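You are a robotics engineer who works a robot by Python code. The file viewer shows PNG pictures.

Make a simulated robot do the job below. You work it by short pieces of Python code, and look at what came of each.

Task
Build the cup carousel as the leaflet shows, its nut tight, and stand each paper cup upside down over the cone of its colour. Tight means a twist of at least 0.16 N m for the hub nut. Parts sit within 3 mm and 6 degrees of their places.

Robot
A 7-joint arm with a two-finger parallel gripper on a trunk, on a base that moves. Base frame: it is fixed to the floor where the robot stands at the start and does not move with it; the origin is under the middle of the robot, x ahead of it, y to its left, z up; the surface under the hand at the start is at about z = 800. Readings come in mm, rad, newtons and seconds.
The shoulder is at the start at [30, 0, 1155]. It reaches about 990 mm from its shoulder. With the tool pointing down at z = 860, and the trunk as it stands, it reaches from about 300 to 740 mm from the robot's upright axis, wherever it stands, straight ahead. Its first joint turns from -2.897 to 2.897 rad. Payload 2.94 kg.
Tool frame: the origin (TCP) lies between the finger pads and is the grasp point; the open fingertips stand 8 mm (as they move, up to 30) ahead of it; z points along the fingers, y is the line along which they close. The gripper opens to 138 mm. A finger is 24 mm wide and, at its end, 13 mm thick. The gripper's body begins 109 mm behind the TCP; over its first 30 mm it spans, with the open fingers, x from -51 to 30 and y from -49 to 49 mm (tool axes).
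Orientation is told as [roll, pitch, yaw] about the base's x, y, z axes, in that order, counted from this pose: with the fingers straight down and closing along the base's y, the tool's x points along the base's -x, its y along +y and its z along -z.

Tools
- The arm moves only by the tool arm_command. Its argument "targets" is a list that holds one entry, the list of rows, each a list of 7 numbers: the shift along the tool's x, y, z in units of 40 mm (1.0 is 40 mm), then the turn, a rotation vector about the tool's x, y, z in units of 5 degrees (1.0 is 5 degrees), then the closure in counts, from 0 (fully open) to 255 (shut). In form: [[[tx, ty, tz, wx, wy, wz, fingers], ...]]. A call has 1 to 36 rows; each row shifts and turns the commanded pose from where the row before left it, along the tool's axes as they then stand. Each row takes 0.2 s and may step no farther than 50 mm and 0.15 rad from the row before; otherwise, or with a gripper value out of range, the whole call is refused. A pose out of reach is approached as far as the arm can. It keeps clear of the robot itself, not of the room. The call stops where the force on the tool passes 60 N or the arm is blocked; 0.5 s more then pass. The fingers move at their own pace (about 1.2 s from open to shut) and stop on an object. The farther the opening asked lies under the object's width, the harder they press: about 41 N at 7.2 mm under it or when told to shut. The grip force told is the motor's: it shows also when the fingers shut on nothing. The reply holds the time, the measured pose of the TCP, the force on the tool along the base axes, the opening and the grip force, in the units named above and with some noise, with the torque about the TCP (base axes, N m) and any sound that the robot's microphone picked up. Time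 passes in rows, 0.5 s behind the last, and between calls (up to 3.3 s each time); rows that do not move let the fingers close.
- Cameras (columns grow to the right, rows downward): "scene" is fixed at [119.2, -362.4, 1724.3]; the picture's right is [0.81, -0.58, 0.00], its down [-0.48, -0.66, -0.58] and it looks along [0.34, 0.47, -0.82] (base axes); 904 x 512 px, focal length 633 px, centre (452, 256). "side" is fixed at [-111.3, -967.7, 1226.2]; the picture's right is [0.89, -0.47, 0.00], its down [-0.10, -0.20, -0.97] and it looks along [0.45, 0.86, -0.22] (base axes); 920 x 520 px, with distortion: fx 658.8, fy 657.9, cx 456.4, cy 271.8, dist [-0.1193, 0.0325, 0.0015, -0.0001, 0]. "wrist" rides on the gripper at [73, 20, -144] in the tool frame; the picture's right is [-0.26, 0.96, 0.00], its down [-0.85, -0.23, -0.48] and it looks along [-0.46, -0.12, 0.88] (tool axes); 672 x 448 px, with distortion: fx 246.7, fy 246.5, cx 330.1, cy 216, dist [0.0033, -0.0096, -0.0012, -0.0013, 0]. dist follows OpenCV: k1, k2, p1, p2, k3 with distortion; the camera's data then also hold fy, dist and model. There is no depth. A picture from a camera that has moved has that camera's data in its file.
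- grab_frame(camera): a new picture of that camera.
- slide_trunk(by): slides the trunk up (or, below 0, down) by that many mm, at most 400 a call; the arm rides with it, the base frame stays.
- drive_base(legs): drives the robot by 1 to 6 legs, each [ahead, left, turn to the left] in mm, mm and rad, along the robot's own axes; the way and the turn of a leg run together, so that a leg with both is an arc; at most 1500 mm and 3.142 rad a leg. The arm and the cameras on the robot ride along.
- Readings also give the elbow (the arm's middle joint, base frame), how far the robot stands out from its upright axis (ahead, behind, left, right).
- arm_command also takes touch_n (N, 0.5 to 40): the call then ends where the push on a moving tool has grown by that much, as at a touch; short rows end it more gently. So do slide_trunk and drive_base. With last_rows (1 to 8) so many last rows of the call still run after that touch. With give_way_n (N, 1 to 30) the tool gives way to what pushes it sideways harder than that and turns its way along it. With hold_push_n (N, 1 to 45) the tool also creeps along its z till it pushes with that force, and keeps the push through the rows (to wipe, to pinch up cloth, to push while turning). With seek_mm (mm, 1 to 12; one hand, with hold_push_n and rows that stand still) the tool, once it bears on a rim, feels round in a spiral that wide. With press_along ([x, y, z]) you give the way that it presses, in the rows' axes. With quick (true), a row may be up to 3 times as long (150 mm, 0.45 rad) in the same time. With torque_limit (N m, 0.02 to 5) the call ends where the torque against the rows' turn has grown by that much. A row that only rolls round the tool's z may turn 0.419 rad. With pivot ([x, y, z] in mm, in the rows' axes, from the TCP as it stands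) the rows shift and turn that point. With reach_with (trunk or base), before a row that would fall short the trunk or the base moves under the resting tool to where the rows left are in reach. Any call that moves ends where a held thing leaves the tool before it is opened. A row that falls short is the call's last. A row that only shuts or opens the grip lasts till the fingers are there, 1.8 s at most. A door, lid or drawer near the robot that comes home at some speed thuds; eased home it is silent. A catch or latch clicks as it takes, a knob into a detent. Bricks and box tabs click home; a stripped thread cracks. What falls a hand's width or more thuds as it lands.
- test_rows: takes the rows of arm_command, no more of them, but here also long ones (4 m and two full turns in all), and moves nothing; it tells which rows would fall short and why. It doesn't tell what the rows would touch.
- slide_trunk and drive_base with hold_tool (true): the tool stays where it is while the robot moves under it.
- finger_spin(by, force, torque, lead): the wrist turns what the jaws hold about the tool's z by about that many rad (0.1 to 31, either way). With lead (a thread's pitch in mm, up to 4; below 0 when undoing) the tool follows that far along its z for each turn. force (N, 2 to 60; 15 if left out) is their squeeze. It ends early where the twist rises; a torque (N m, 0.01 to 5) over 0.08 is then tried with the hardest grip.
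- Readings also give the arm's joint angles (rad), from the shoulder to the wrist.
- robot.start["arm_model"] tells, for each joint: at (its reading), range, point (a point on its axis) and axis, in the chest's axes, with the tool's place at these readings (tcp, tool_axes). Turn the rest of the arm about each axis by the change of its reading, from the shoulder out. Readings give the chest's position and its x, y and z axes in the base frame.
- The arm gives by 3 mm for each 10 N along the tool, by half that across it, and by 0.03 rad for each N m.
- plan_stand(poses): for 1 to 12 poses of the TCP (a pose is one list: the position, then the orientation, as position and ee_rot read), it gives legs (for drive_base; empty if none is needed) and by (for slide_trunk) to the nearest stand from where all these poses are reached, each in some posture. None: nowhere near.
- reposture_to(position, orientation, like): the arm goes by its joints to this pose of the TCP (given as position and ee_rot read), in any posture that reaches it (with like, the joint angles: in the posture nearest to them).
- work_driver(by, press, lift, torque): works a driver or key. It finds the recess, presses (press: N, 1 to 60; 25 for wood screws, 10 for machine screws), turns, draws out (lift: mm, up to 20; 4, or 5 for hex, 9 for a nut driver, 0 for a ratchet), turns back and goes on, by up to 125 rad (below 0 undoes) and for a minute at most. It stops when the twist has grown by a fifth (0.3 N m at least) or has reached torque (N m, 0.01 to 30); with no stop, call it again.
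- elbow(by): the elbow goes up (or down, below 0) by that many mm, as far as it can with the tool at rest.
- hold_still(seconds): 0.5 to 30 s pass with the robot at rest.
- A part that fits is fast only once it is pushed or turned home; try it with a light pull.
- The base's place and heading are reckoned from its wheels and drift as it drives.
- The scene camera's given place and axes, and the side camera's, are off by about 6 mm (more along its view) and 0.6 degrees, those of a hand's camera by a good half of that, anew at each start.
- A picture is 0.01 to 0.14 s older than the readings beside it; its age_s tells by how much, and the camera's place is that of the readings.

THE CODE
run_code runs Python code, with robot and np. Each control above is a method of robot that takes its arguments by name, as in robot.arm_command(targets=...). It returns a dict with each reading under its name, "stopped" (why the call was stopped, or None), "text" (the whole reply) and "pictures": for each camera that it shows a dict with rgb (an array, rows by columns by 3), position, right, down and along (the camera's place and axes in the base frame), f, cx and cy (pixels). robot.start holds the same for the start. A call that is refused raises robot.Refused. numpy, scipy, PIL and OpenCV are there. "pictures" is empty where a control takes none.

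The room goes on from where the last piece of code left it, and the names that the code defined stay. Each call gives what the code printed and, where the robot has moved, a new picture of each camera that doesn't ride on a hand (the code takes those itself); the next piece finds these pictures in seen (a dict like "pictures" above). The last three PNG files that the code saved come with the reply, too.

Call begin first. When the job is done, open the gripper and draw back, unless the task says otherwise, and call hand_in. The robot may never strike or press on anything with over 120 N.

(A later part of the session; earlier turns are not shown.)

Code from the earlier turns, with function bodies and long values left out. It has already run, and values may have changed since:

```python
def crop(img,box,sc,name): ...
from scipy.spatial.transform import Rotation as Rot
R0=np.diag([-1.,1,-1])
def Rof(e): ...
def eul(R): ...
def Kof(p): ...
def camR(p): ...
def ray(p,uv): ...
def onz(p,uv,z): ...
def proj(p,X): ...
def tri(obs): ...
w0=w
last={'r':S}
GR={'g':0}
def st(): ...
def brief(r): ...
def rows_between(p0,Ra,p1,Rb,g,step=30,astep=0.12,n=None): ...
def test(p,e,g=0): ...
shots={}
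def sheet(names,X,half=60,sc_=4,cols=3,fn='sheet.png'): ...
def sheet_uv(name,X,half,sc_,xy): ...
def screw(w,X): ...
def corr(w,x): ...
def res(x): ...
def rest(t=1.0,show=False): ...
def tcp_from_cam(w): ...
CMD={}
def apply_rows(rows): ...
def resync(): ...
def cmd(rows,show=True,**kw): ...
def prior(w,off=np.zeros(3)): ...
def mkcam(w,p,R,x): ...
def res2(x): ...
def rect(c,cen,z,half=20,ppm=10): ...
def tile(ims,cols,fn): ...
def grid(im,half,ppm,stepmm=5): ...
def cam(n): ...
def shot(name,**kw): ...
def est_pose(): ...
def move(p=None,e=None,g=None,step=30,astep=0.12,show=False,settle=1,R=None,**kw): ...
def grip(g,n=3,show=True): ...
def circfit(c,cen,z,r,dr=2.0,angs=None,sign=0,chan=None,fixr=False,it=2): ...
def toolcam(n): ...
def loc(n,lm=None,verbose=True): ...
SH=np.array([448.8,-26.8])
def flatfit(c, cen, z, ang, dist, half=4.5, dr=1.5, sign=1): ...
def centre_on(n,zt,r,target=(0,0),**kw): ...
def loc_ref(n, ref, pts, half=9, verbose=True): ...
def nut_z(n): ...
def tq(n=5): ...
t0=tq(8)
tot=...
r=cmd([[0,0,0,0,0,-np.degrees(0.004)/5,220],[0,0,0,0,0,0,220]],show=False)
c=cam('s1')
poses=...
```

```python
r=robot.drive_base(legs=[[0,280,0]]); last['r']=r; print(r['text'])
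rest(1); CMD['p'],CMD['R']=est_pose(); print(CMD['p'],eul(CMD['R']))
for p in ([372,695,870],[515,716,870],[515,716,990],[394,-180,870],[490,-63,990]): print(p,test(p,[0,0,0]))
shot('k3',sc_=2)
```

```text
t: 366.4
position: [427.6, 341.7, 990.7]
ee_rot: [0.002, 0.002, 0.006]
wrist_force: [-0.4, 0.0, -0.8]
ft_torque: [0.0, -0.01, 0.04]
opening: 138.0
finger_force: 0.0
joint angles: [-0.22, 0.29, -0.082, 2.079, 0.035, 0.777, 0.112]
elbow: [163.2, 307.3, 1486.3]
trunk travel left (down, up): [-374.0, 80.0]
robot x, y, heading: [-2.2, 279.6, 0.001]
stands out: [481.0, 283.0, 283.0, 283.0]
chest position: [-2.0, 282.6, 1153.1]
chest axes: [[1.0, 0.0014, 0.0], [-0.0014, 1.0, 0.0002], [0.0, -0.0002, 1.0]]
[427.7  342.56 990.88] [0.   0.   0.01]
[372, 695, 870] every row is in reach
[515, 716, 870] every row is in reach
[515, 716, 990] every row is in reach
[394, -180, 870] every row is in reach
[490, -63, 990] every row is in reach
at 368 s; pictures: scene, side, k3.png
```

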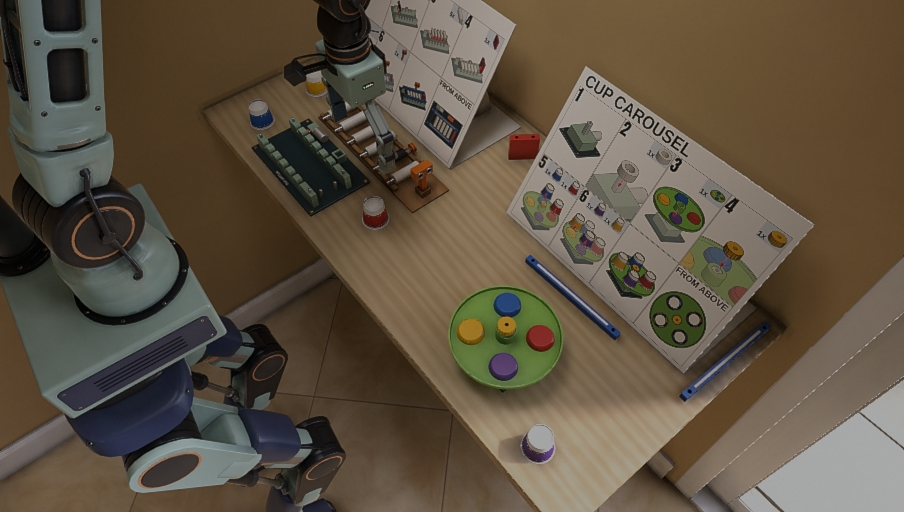

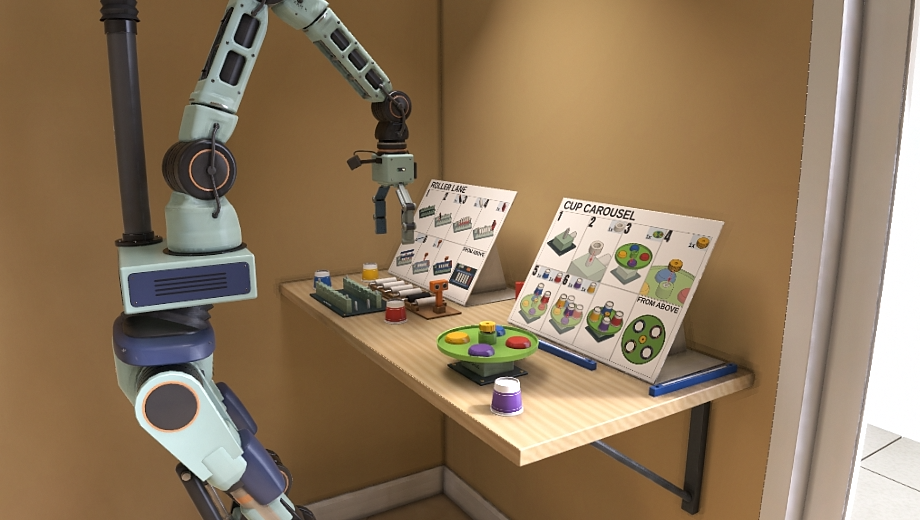

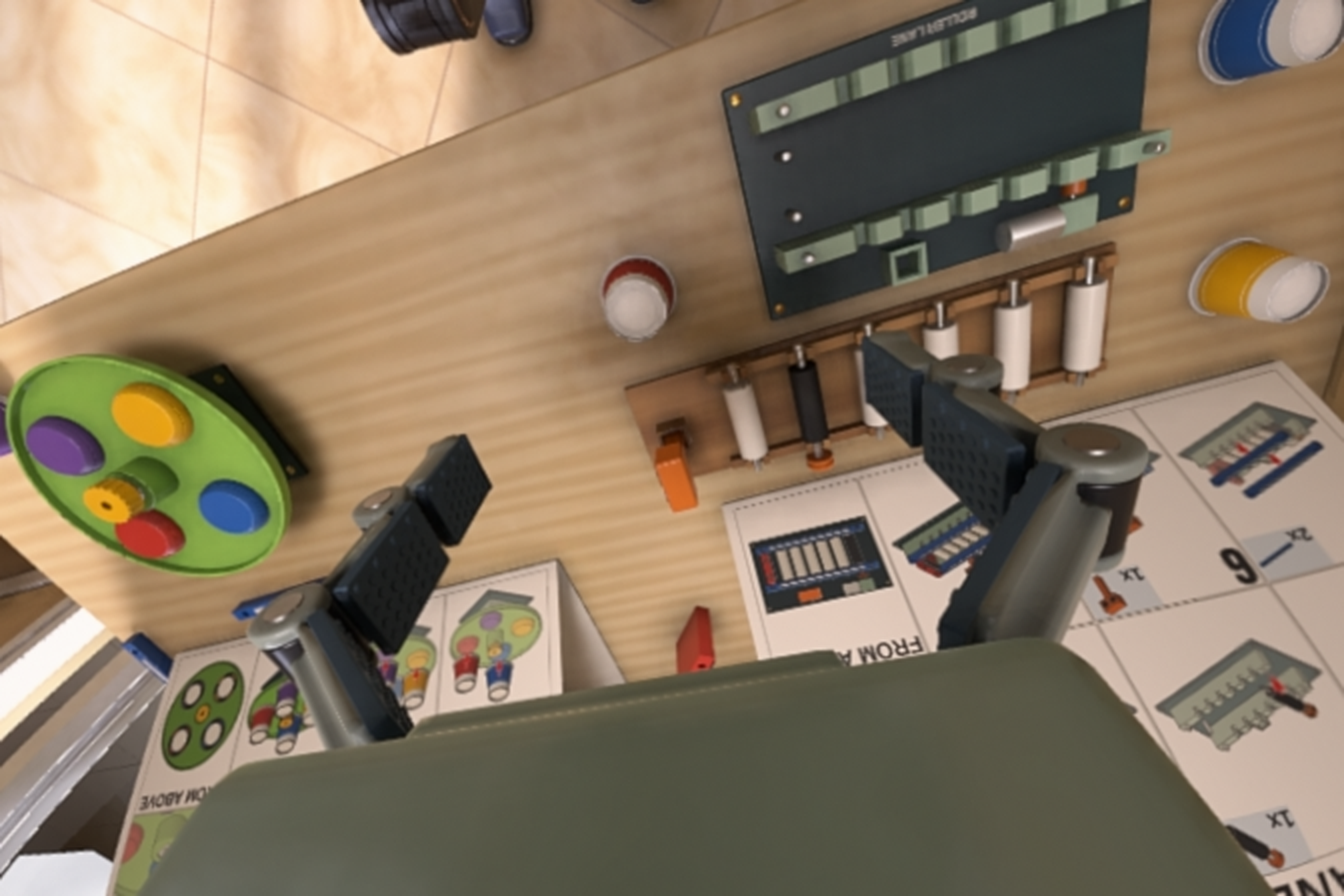

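```python
def trim(ns,apply=True):
    dp=[];dr=[]
    for n in ns:
        w=shots[n]; pc,Rc=tcp_from_cam(w); pr,Rr=w['tcp']; p0,Ra=w['cmd']
        dp.append((pc+pr)/2-p0); dr.append(Rot.from_matrix([Ra.T@Rc,Ra.T@Rc,Ra.T@Rr]).mean().as_rotvec())
    dp=np.mean(dp,0);dr=np.mean(dr,0); print('trim',dp,dr*1000)
    if apply:
        CMD['p']=CMD['p']+dp; CMD['R']=CMD['R']@Rot.from_rotvec(dr).as_matrix()
        for n in ns: w=shots[n]; w['cmd']=(w['cmd'][0]+dp,w['cmd'][1]@Rot.from_rotvec(dr).as_matrix())
move([425,326,930],[0,0,0],g=60); shot('u0',sc_=4,box=(230,60,430,260))
move([425,250,930],[0,0,0]); shot('u1',save=False)
move([400,450,970],[0,0,0]); shot('u2',save=False)
move([400,600,960],[0,0,0]); shot('u3',save=False)
move([372,680,940],[0,0,0]); shot('u4',sc_=2)
trim(['u0','u1','u2','u3','u4'])
print(last['r']['text'])
tile([grid(rect(cam(n),[425,326],z,40,4),40,4) for z in (801,842,846) for n in ['u0','u1','u2','k3']],4,'t2.png')
```

```text
trim [-0.07  0.86 -1.22] [0.1  1.62 0.34]
t: 380.4
position: [371.1, 680.2, 935.8]
ee_rot: [0.0, 0.002, -0.001]
wrist_force: [0.6, 0.8, 0.2]
mean force: [-0.15, 0.0, 0.16]
ft_torque: [0.02, 0.02, -0.01]
opening: 105.9
finger_force: 0.0
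joint angles: [-0.834, 0.649, 0.033, 1.665, -0.026, 0.831, 0.881]
elbow: [192.2, 462.9, 1421.3]
trunk travel left (down, up): [-374.0, 80.0]
robot x, y, heading: [-2.2, 279.8, 0.001]
stands out: [426.0, 283.0, 475.0, 283.0]
chest position: [-1.1, 281.4, 1153.7]
chest axes: [[1.0, 0.0014, 0.0], [-0.0014, 1.0, 0.0], [0.0, 0.0, 1.0]]
at 380 s; pictures: scene, side, u0.png, u4.png, t2.png
```

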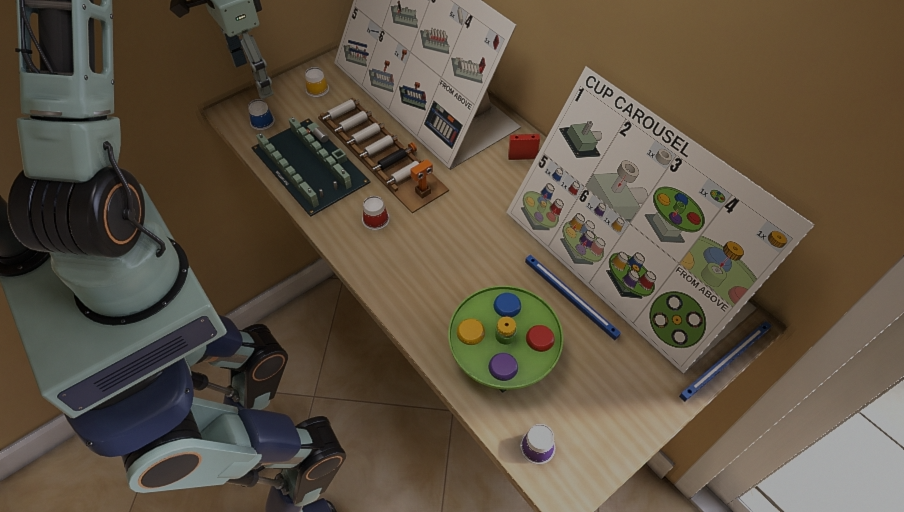

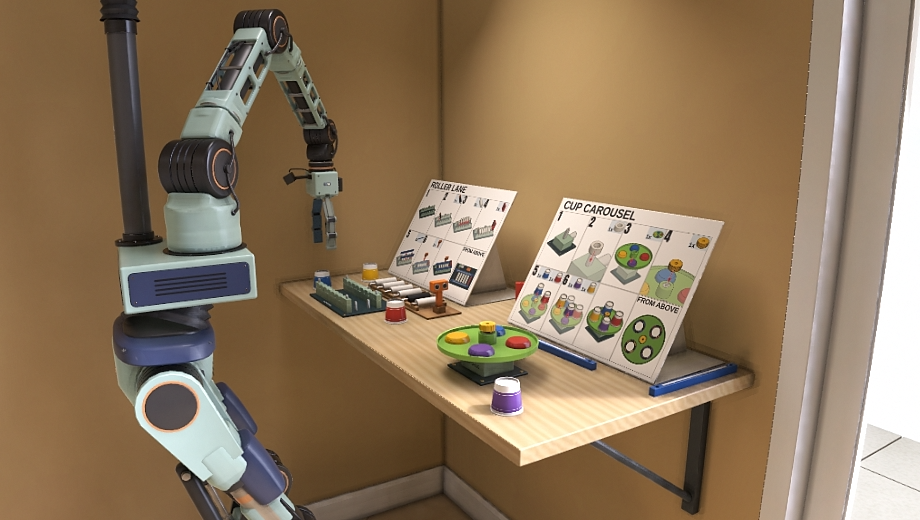

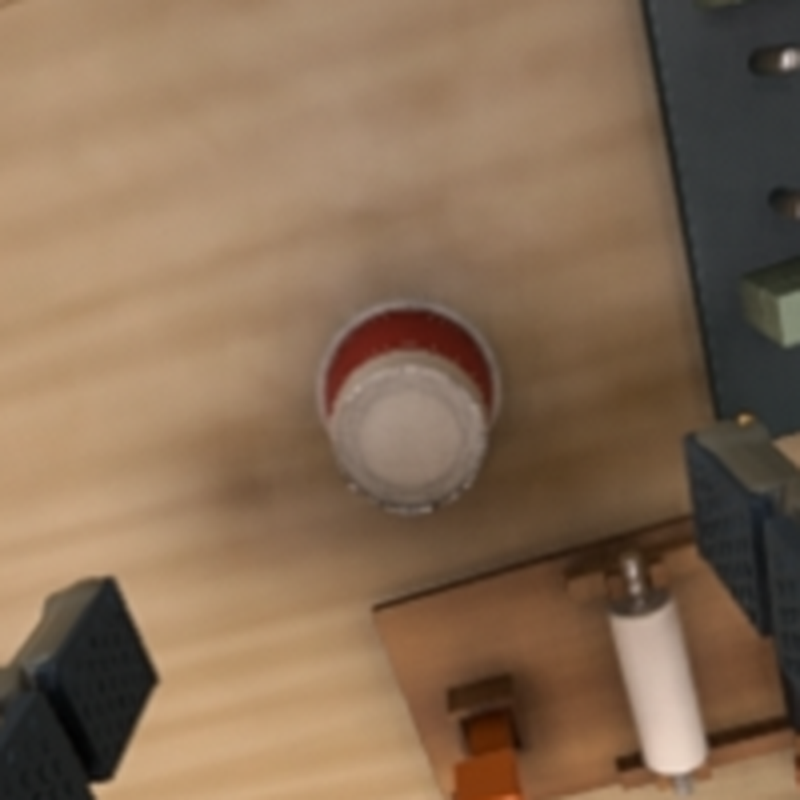

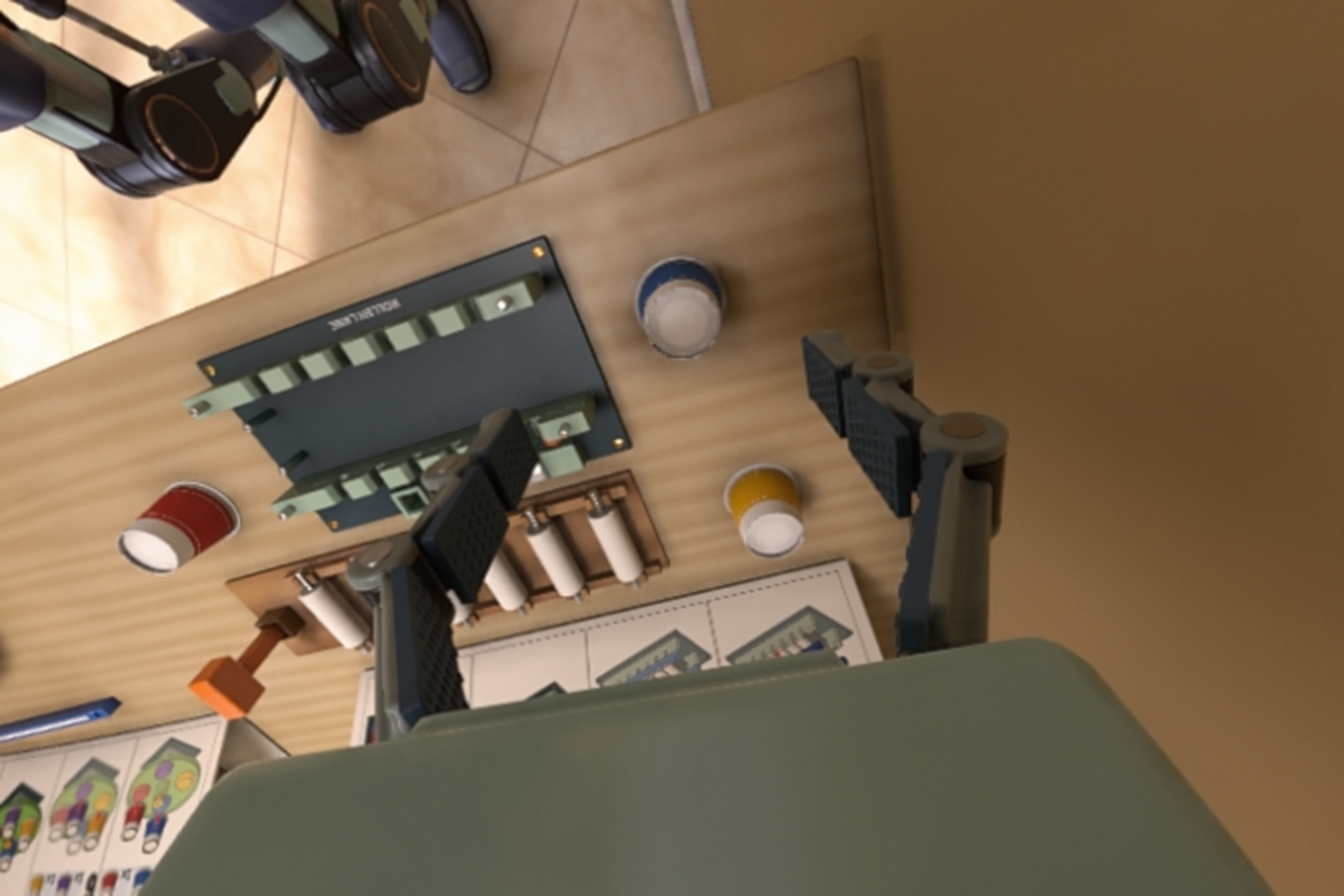

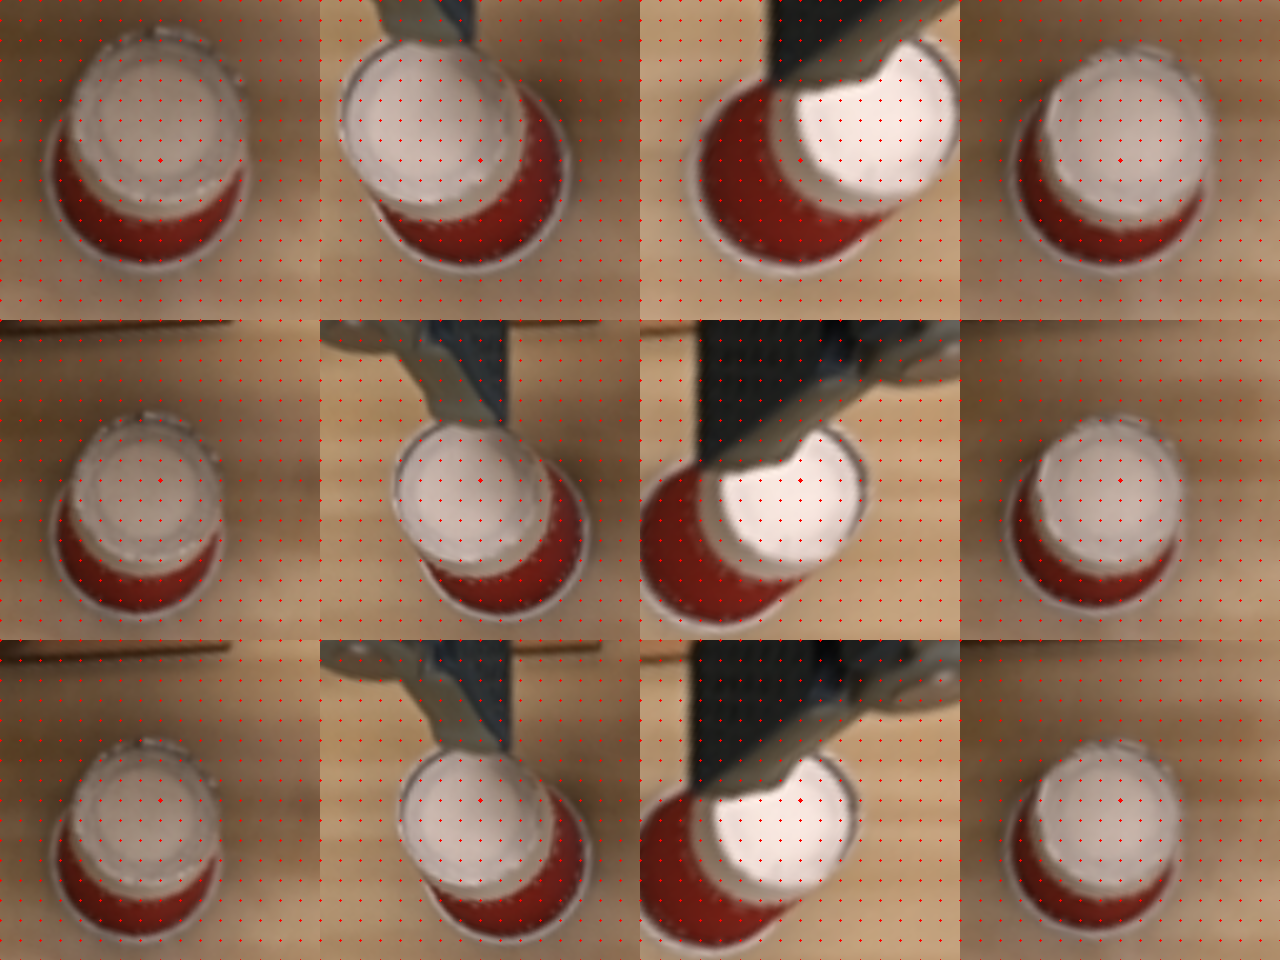

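```python
def cupfit(c,guess,zb=799.6,show=True,dr=2.5):
    g=np.array(guess[:2],float)
    v=g-c['position'][:2]; a=np.degrees(np.arctan2(v[1],v[0]))
    top=circfit(c,g,zb+44.5,19,dr=dr,angs=a+np.arange(-85,86,4))
    rim=circfit(c,g,zb+1.2,25.7,dr=dr,angs=a+180+np.arange(-95,96,4),sign=-1)
    col=circfit(c,g,zb+3,23.3,dr=dr,angs=a+180+np.arange(-95,96,4),sign=-1,chan=lambda im:im.max(2)-im.min(2))
    if show: print('top',top,'rim',rim,'col',col)
    return top,rim,col
for n in ['u0','u1','u2','k3','u4']: cupfit(cam(n),[422.7,328.7])
B=onz(cam('u4'),(341,160),844); Y=onz(cam('u4'),(386,267),844); print(B,Y)
for n in ['u2','u3','u4']: cupfit(cam(n),B)
for n in ['u2','u3','u4']: cupfit(cam(n),Y)
move([B[0],B[1],890],g=140); shot('u5',sc_=4,box=(230,80,430,280)); cupfit(cam('u5'),B)
tile([grid(rect(cam(n),B.round(),z,40,4),40,4) for z in (801,844) for n in ['u2','u3','u4','u5']],4,'t2.png')
```

```text
top [423.32 329.03  17.88   0.55   1.  ] rim [422.87 329.06  26.01   0.05   1.  ] col [422.52 329.27  22.92   0.12   1.  ]
top [420.28 327.83  17.93   0.21   1.  ] rim [422.28 328.97  25.72   0.09   1.  ] col [422.43 329.16  23.03   0.11   1.  ]
top [421.03 330.48  17.83   0.12   1.  ] rim [421.97 328.23  26.01   0.08   0.94] col [421.74 327.88  22.4    0.13   1.  ]
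top [424.53 327.38  16.46   0.53   1.  ] rim [422.43 327.95  26.14   0.12   1.  ] col [422.83 327.85  23.2    0.12   1.  ]
top [422.73 327.45  17.4    0.2    1.  ] rim [422.62 327.74  25.84   0.11   1.  ] col [422.87 327.22  22.01   0.31   1.  ]
[363.75 693.77 844.  ] [509.18 716.33 844.  ]
top [364.32 695.31  16.54   0.13   1.  ] rim [364.69 693.81  25.62   0.08   1.  ] col [364.81 694.59  22.61   0.09   1.  ]
top [365.11 694.82  18.32   0.07   1.  ] rim [365.01 694.19  25.67   0.08   1.  ] col [365.01 694.1   22.49   0.08   1.  ]
top [364.19 693.25  18.73   0.5    1.  ] rim [365.92 693.26  26.04   0.11   1.  ] col [365.   692.47  21.8    0.11   1.  ]
top [509.05 717.72  17.31   0.1    1.  ] rim [508.8  717.26  25.95   0.1    1.  ] col [509.58 718.    22.72   0.12   1.  ]
top [512.89 716.2   18.52   0.51   1.  ] rim [507.76 715.1   24.08   0.69   0.96] col [509.75 718.61  24.45   0.67   0.88]
top [512.88 716.18  14.92   0.6    1.  ] rim [509.81 716.57  26.17   0.08   1.  ] col [510.59 716.8   22.85   0.08   1.  ]
top [364.17 693.58  18.57   0.1    1.  ] rim [365.53 693.3   25.92   0.06   1.  ] col [364.83 692.57  21.9    0.09   1.  ]
at 382 s; pictures: scene, side, u5.png, t2.png
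```

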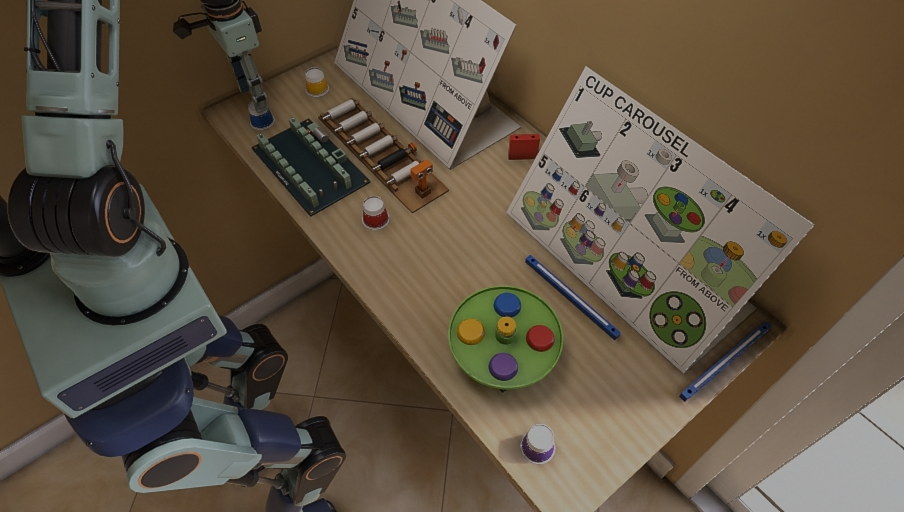

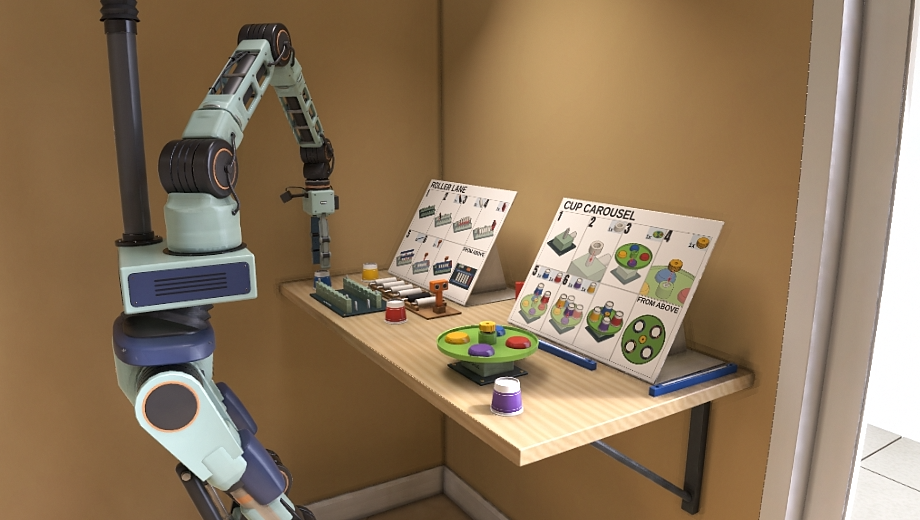

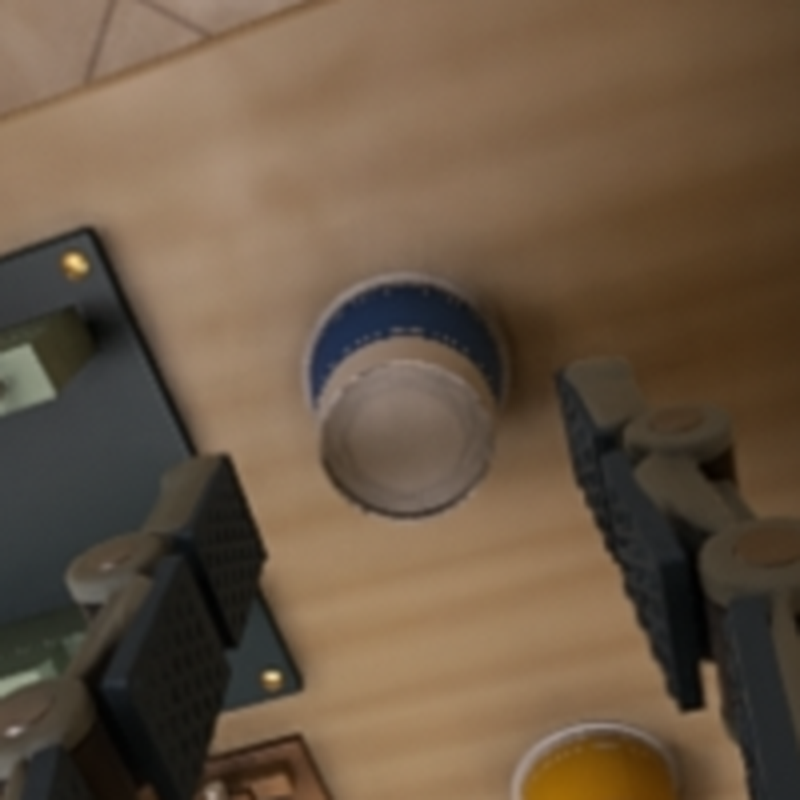

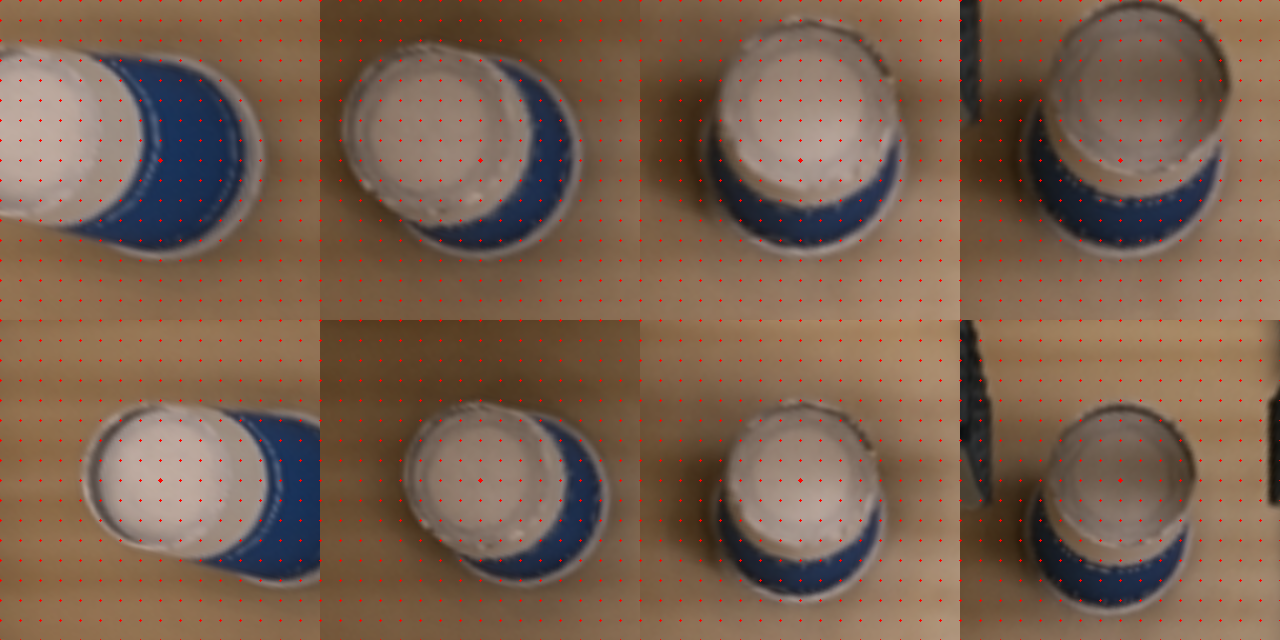

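```python
def cup_in_tool(n,zrim,guess=(0,0.3)):
    # zrim: tool-down coordinate of the cup's rim underside (negative)
    c=toolcam(n); v=np.array(guess)-c['position'][:2]; a=np.degrees(np.arctan2(v[1],v[0]))
    return circfit(c,guess,zrim+1.2,25.9,dr=2.5,angs=a+180+np.arange(-70,71,3),sign=-1,fixr=True,it=3)
move([365.3,693.2,875],g=150,step=8); move([365.3,693.2,861.5],step=5,touch_n=2,show=True)
shot('u6',sc_=4,box=(230,80,430,280),wait=0.7,save=False); p,R=prior(shots['u6']); o=cup_in_tool('u6',799.6-p[2]); print(p,o)
move(CMD['p']+[o[0],o[1]-0.3,0])
for g in (170,175,177,179,181,183):
    r=grip(g,n=4); 
    if r['finger_force']>2.5: break
shot('u7',sc_=4,box=(230,80,430,280),wait=0.7); brief(last['r']); print(cup_in_tool('u7',799.6-p[2]))
```

```text
t 384.0 pos [366.7, 694.7, 859.5] rot [-0.002, 0.003, -0.001] F [-0.2, 0.0, 0.3] T [-0.02, -0.01, 0.0] open 56.5 ff 0.1 stop None
[365.84 693.25 860.85] [-0.26  0.06 25.9   0.1   1.  ]
t 386.4 pos [365.5, 692.1, 859.7] rot [-0.002, 0.003, -0.001] F [-0.3, 1.1, -0.8] T [-0.01, -0.01, -0.02] open 45.3 ff 0.1 stop None
t 387.4 pos [365.5, 692.1, 859.7] rot [-0.002, 0.003, -0.001] F [-0.1, 0.1, 0.1] T [0.04, 0.02, 0.0] open 42.9 ff 0.1 stop None
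t 388.4 pos [365.5, 692.1, 859.7] rot [-0.002, 0.003, -0.001] F [-0.2, 0.2, -0.4] T [0.0, -0.02, 0.03] open 41.9 ff 0.0 stop None
t 389.4 pos [365.5, 692.1, 859.7] rot [-0.002, 0.003, -0.001] F [0.1, 0.1, -1.0] T [0.03, -0.02, 0.04] open 41.0 ff 0.0 stop None
t 390.4 pos [365.5, 692.1, 859.7] rot [-0.002, 0.003, -0.001] F [-0.1, -0.7, 0.5] T [-0.01, 0.0, 0.01] open 41.0 ff 0.0 stop None
t 392.0 pos [365.5, 692.1, 859.7] rot [-0.002, 0.003, -0.001] F [0.4, -1.1, 0.6] T [0.02, 0.01, -0.02] open 39.4 ff 1.6 stop None
t 392.7 pos [365.5, 692.1, 859.8] rot [-0.002, 0.003, -0.001] F [-0.6, -0.2, 0.6] T [-0.01, 0.01, -0.02] open 39.4 ff 1.7 stop None
[ 0.32  0.37 25.9   0.1   1.  ]
at 393 s; pictures: scene, side, u7.png
```

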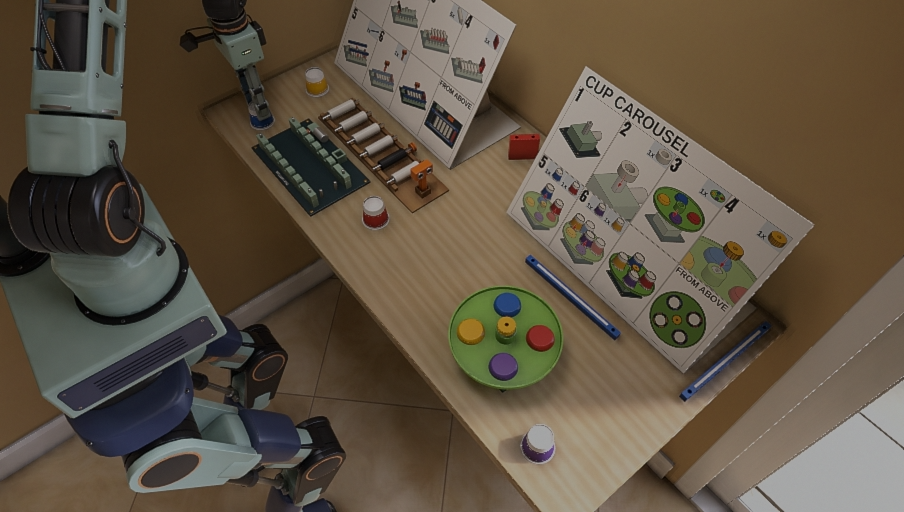

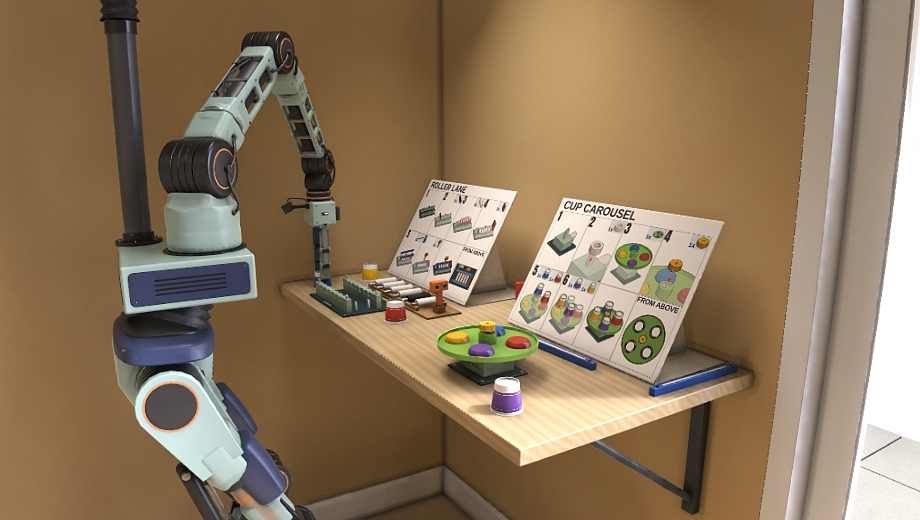

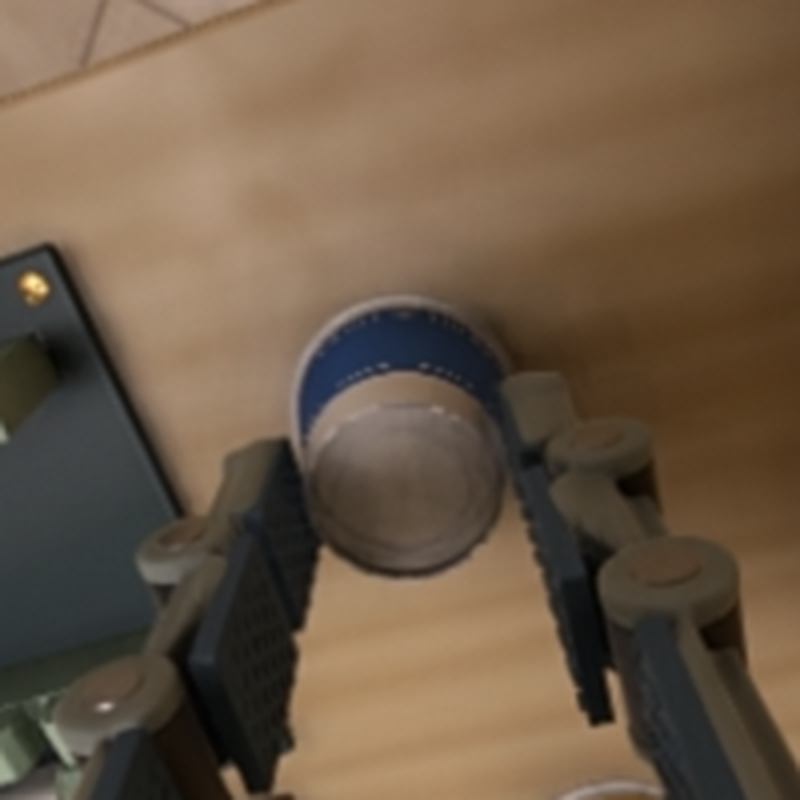

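```python
r=grip(185,n=4)
if r['finger_force']<2.8: r=grip(186,n=4)
ZR=799.6-860.6
move(CMD['p']+[0,0,15],step=4,show=True)
shot('u8',sc_=4,box=(230,80,430,280),wait=0.7); brief(last['r']); print(cup_in_tool('u8',ZR))
```

```text
t 394.0 pos [365.4, 692.0, 860.1] rot [-0.002, 0.003, -0.001] F [-0.2, 0.1, 0.1] T [0.02, 0.0, -0.02] open 38.7 ff 2.0 stop stopped in row 4: the held thing left the tool; the commanded pose is now the measured one
t 394.9 pos [365.5, 692.0, 860.1] rot [-0.002, 0.003, -0.001] F [-0.5, -1.1, 0.4] T [-0.02, 0.0, -0.01] open 38.7 ff 2.1 stop None
t 396.1 pos [364.9, 691.9, 875.5] rot [-0.002, 0.003, -0.001] F [-0.5, 0.1, 0.8] T [0.02, 0.0, 0.01] open 38.7 ff 1.5 stop None
t 396.8 pos [364.9, 691.9, 875.3] rot [-0.002, 0.003, -0.001] F [0.8, -0.3, -0.5] T [-0.02, -0.01, 0.0] open 38.7 ff 2.3 stop None
[-0.25  0.8  25.9   0.1   1.  ]
at 397 s; pictures: scene, side, u8.png
```

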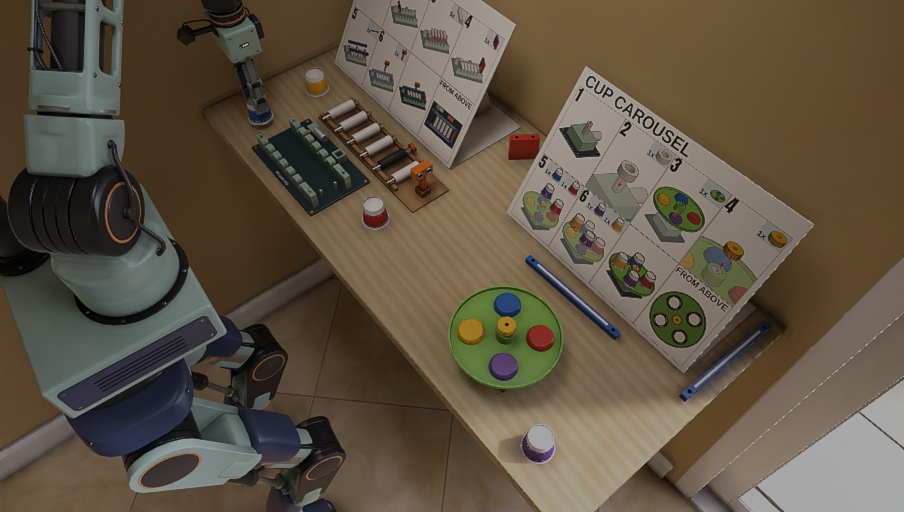

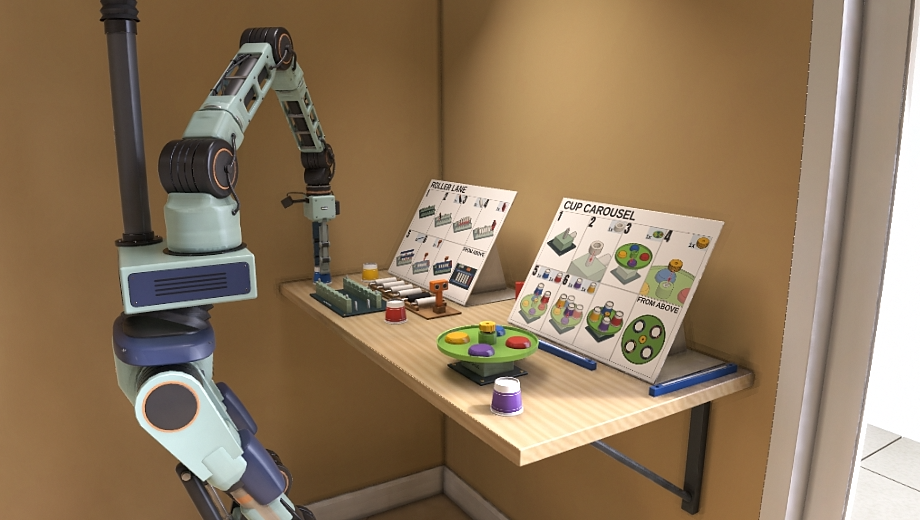

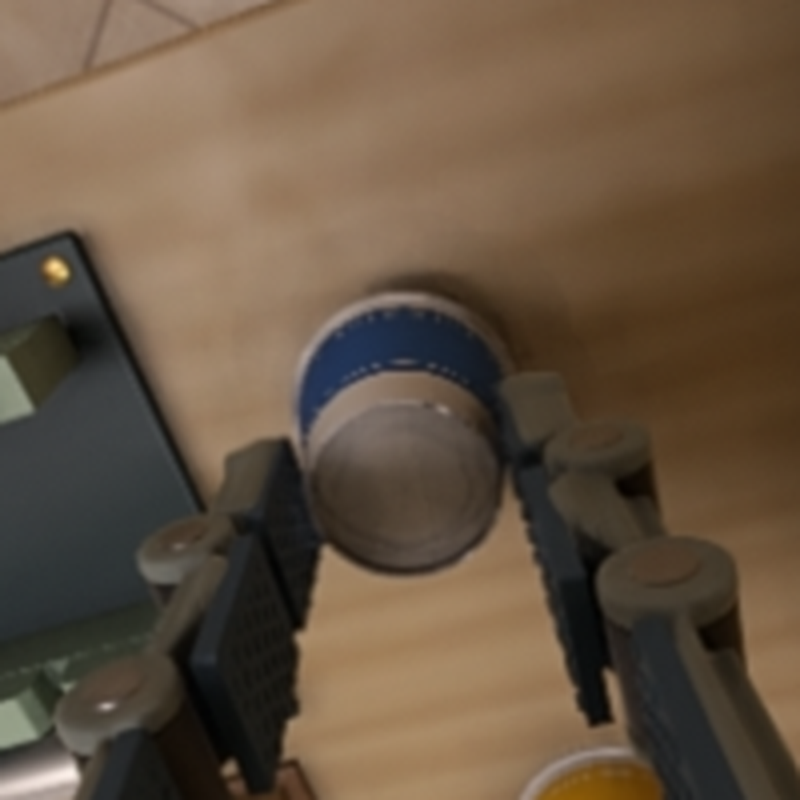

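```python
move([366,690,975],step=15); shot('u9',save=False,wait=0.5); print(cup_in_tool('u9',ZR)); brief(last['r'])
move([400,300,975],step=22); shot('u10',save=False,wait=0.5)
move([484,60,975],step=22); shot('u11',sc_=2); print(cup_in_tool('u11',ZR)); brief(last['r'])
trim(['u8','u9','u10','u11'])
CA={'red':-41.9,'blue':48.1,'yellow':138.1,'purple':228.1}
ZT=862.4
def cone_xy(nm,cen=None,da=0):
    a=np.radians(CA[nm]+da); return (SH if cen is None else cen)+54*np.array([np.cos(a),np.sin(a)])
for n in ['k0','k1','u11']:
    print(n,[circfit(cam(n),cone_xy(k),ZT,17.7,dr=2.5) for k in CA])
```

```text
[ 0.12 -1.03 25.9   0.22  0.98]
t 399.0 pos [367.5, 689.6, 973.8] rot [-0.002, 0.003, -0.001] F [0.5, -0.7, -0.7] T [-0.01, -0.04, 0.02] open 38.7 ff 1.6 stop None
[-0.39  0.29 25.9   0.19  0.96]
t 407.7 pos [482.5, 60.6, 976.0] rot [-0.002, 0.003, -0.001] F [0.5, 0.0, -0.4] T [0.01, -0.01, -0.02] open 38.7 ff 1.8 stop None
trim [ 0.02 -0.18  0.35] [2.02 1.57 0.64]
k0 [array([489.23, -61.69,  18.09,   0.22,   1.  ]), array([484.59,  13.66,  18.24,   0.28,   1.  ]), array([408.56,   9.17,  17.85,   0.17,   1.  ]), array([412.91, -67.42,  18.62,   0.32,   1.  ])]
k1 [array([489.11, -62.18,  17.71,   0.2 ,   1.  ]), array([484.7 ,  13.3 ,  18.24,   0.19,   1.  ]), array([408.95,   8.76,  17.73,   0.11,   1.  ]), array([413.2 , -67.55,  18.61,   0.27,   1.  ])]
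u11 [array([488.7 , -60.02,  18.31,   0.18,   1.  ]), array([484.45,  14.17,  17.82,   0.83,   1.  ]), array([408.71,  11.62,  18.12,   0.1 ,   1.  ]), array([412.94, -64.09,  18.44,   0.17,   1.  ])]
at 408 s; pictures: scene, side, u11.png
```

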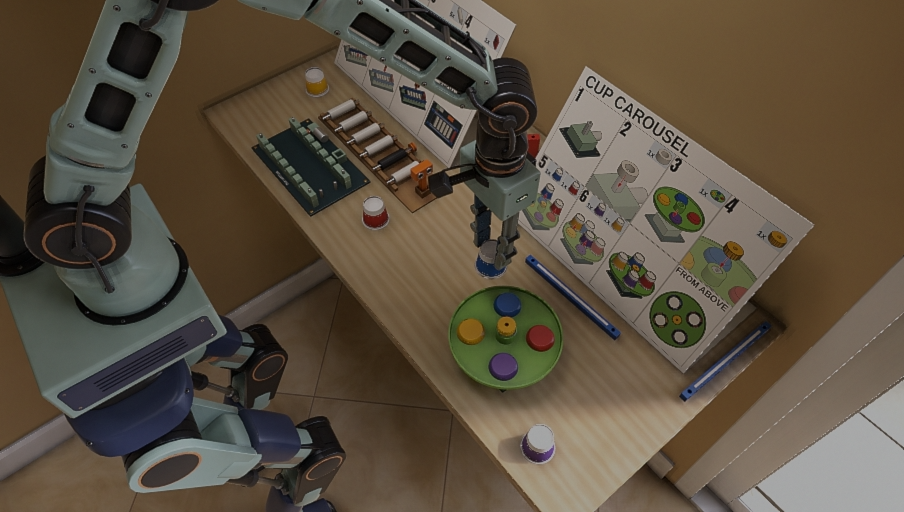

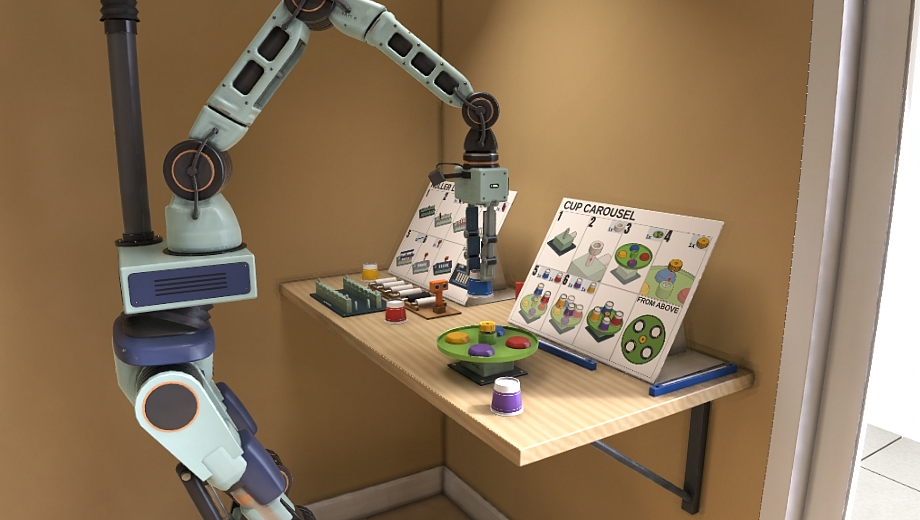

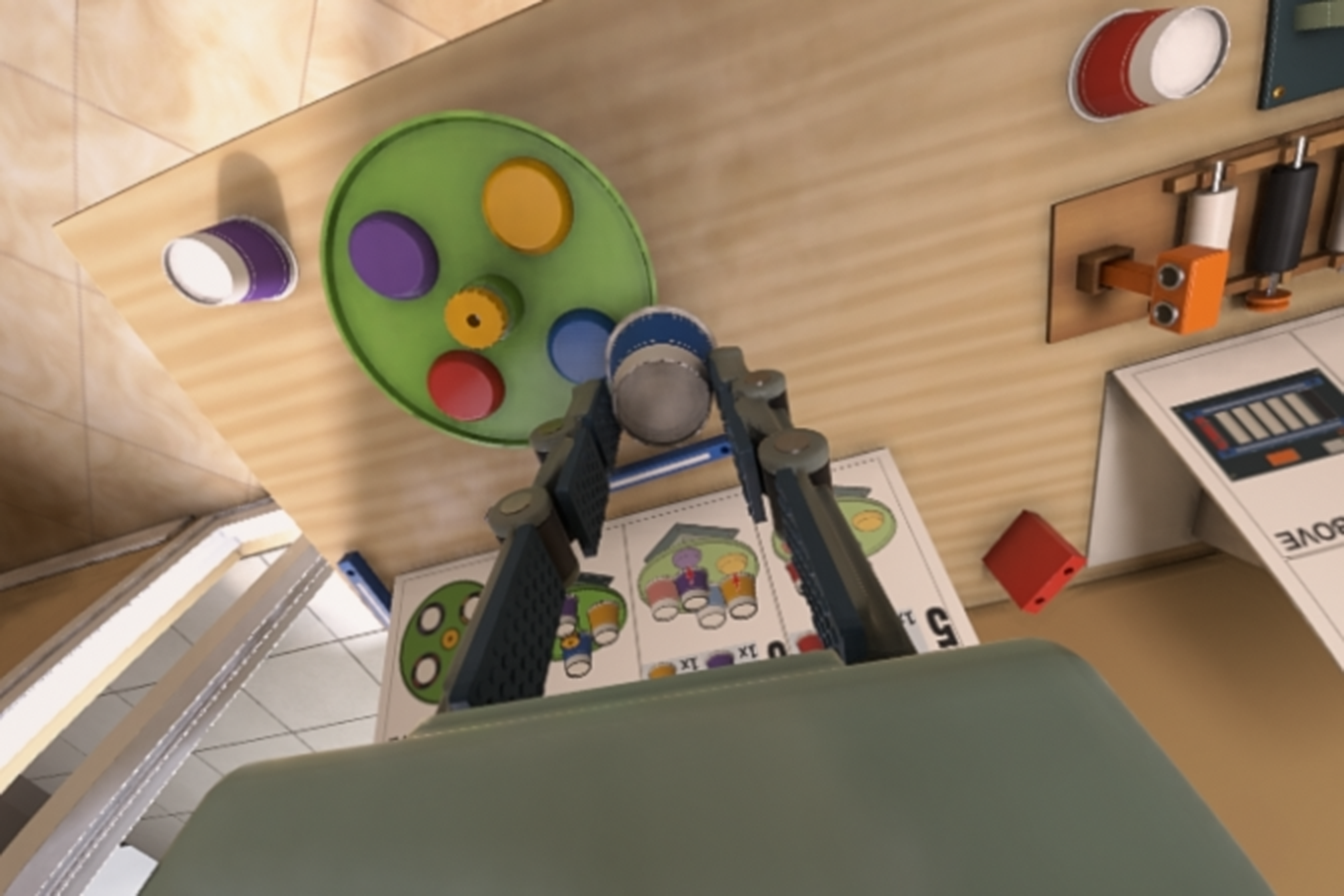

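```python
CA={'red':-41.5,'blue':48.5,'yellow':138.5,'purple':228.5}
DC=SH+[-0.2,2.6]
def disc_centre(n,show=True):
    c=cam(n); rim=circfit(c,DC,855,86.5,dr=2.5,angs=np.arange(0,360,3),fixr=True,it=3); nut=circfit(c,DC,885.6,3.1,sign=1)
    if show: print('rim',rim,'nut',nut)
    return rim,nut
def cup_world(n,zr):
    p,R=prior(shots[n]); o=cup_in_tool(n,zr); return p+R@R0@np.array([o[0],o[1],zr]),o
def cones_seen(n,ks):
    c=cam(n); out=[]
    for k in ks:
        o=circfit(c,cone_xy(k,DC),ZT,17.8,dr=1.8,fixr=True); out.append(o[:2]-cone_xy(k,DC)); print(k,o[:2]-cone_xy(k,DC),o[3])
    return out
t=cone_xy('blue',DC); print(t)
move([*t,965],step=15); move([*t,930],step=6)
shot('v0',sc_=3,box=(130,50,480,350)); disc_centre('v0'); cones_seen('v0',['red','yellow','purple']); print(cup_world('v0',ZR))
```

```text
[484.38  16.24]
rim [448.26 -24.8   86.5    0.11   1.  ] nut [447.69 -24.81   3.16   0.04   1.  ]
red [-1.13  0.42] 0.2948342921647012
yellow [-0.49 -0.13] 0.11521367135881105
purple [-0.78  0.63] 0.47136126276333556
(array([483.71,  15.96, 869.28]), array([-0.34,  0.42, 25.9 ,  0.24,  1.  ]))
at 411 s; pictures: scene, side, v0.png
```

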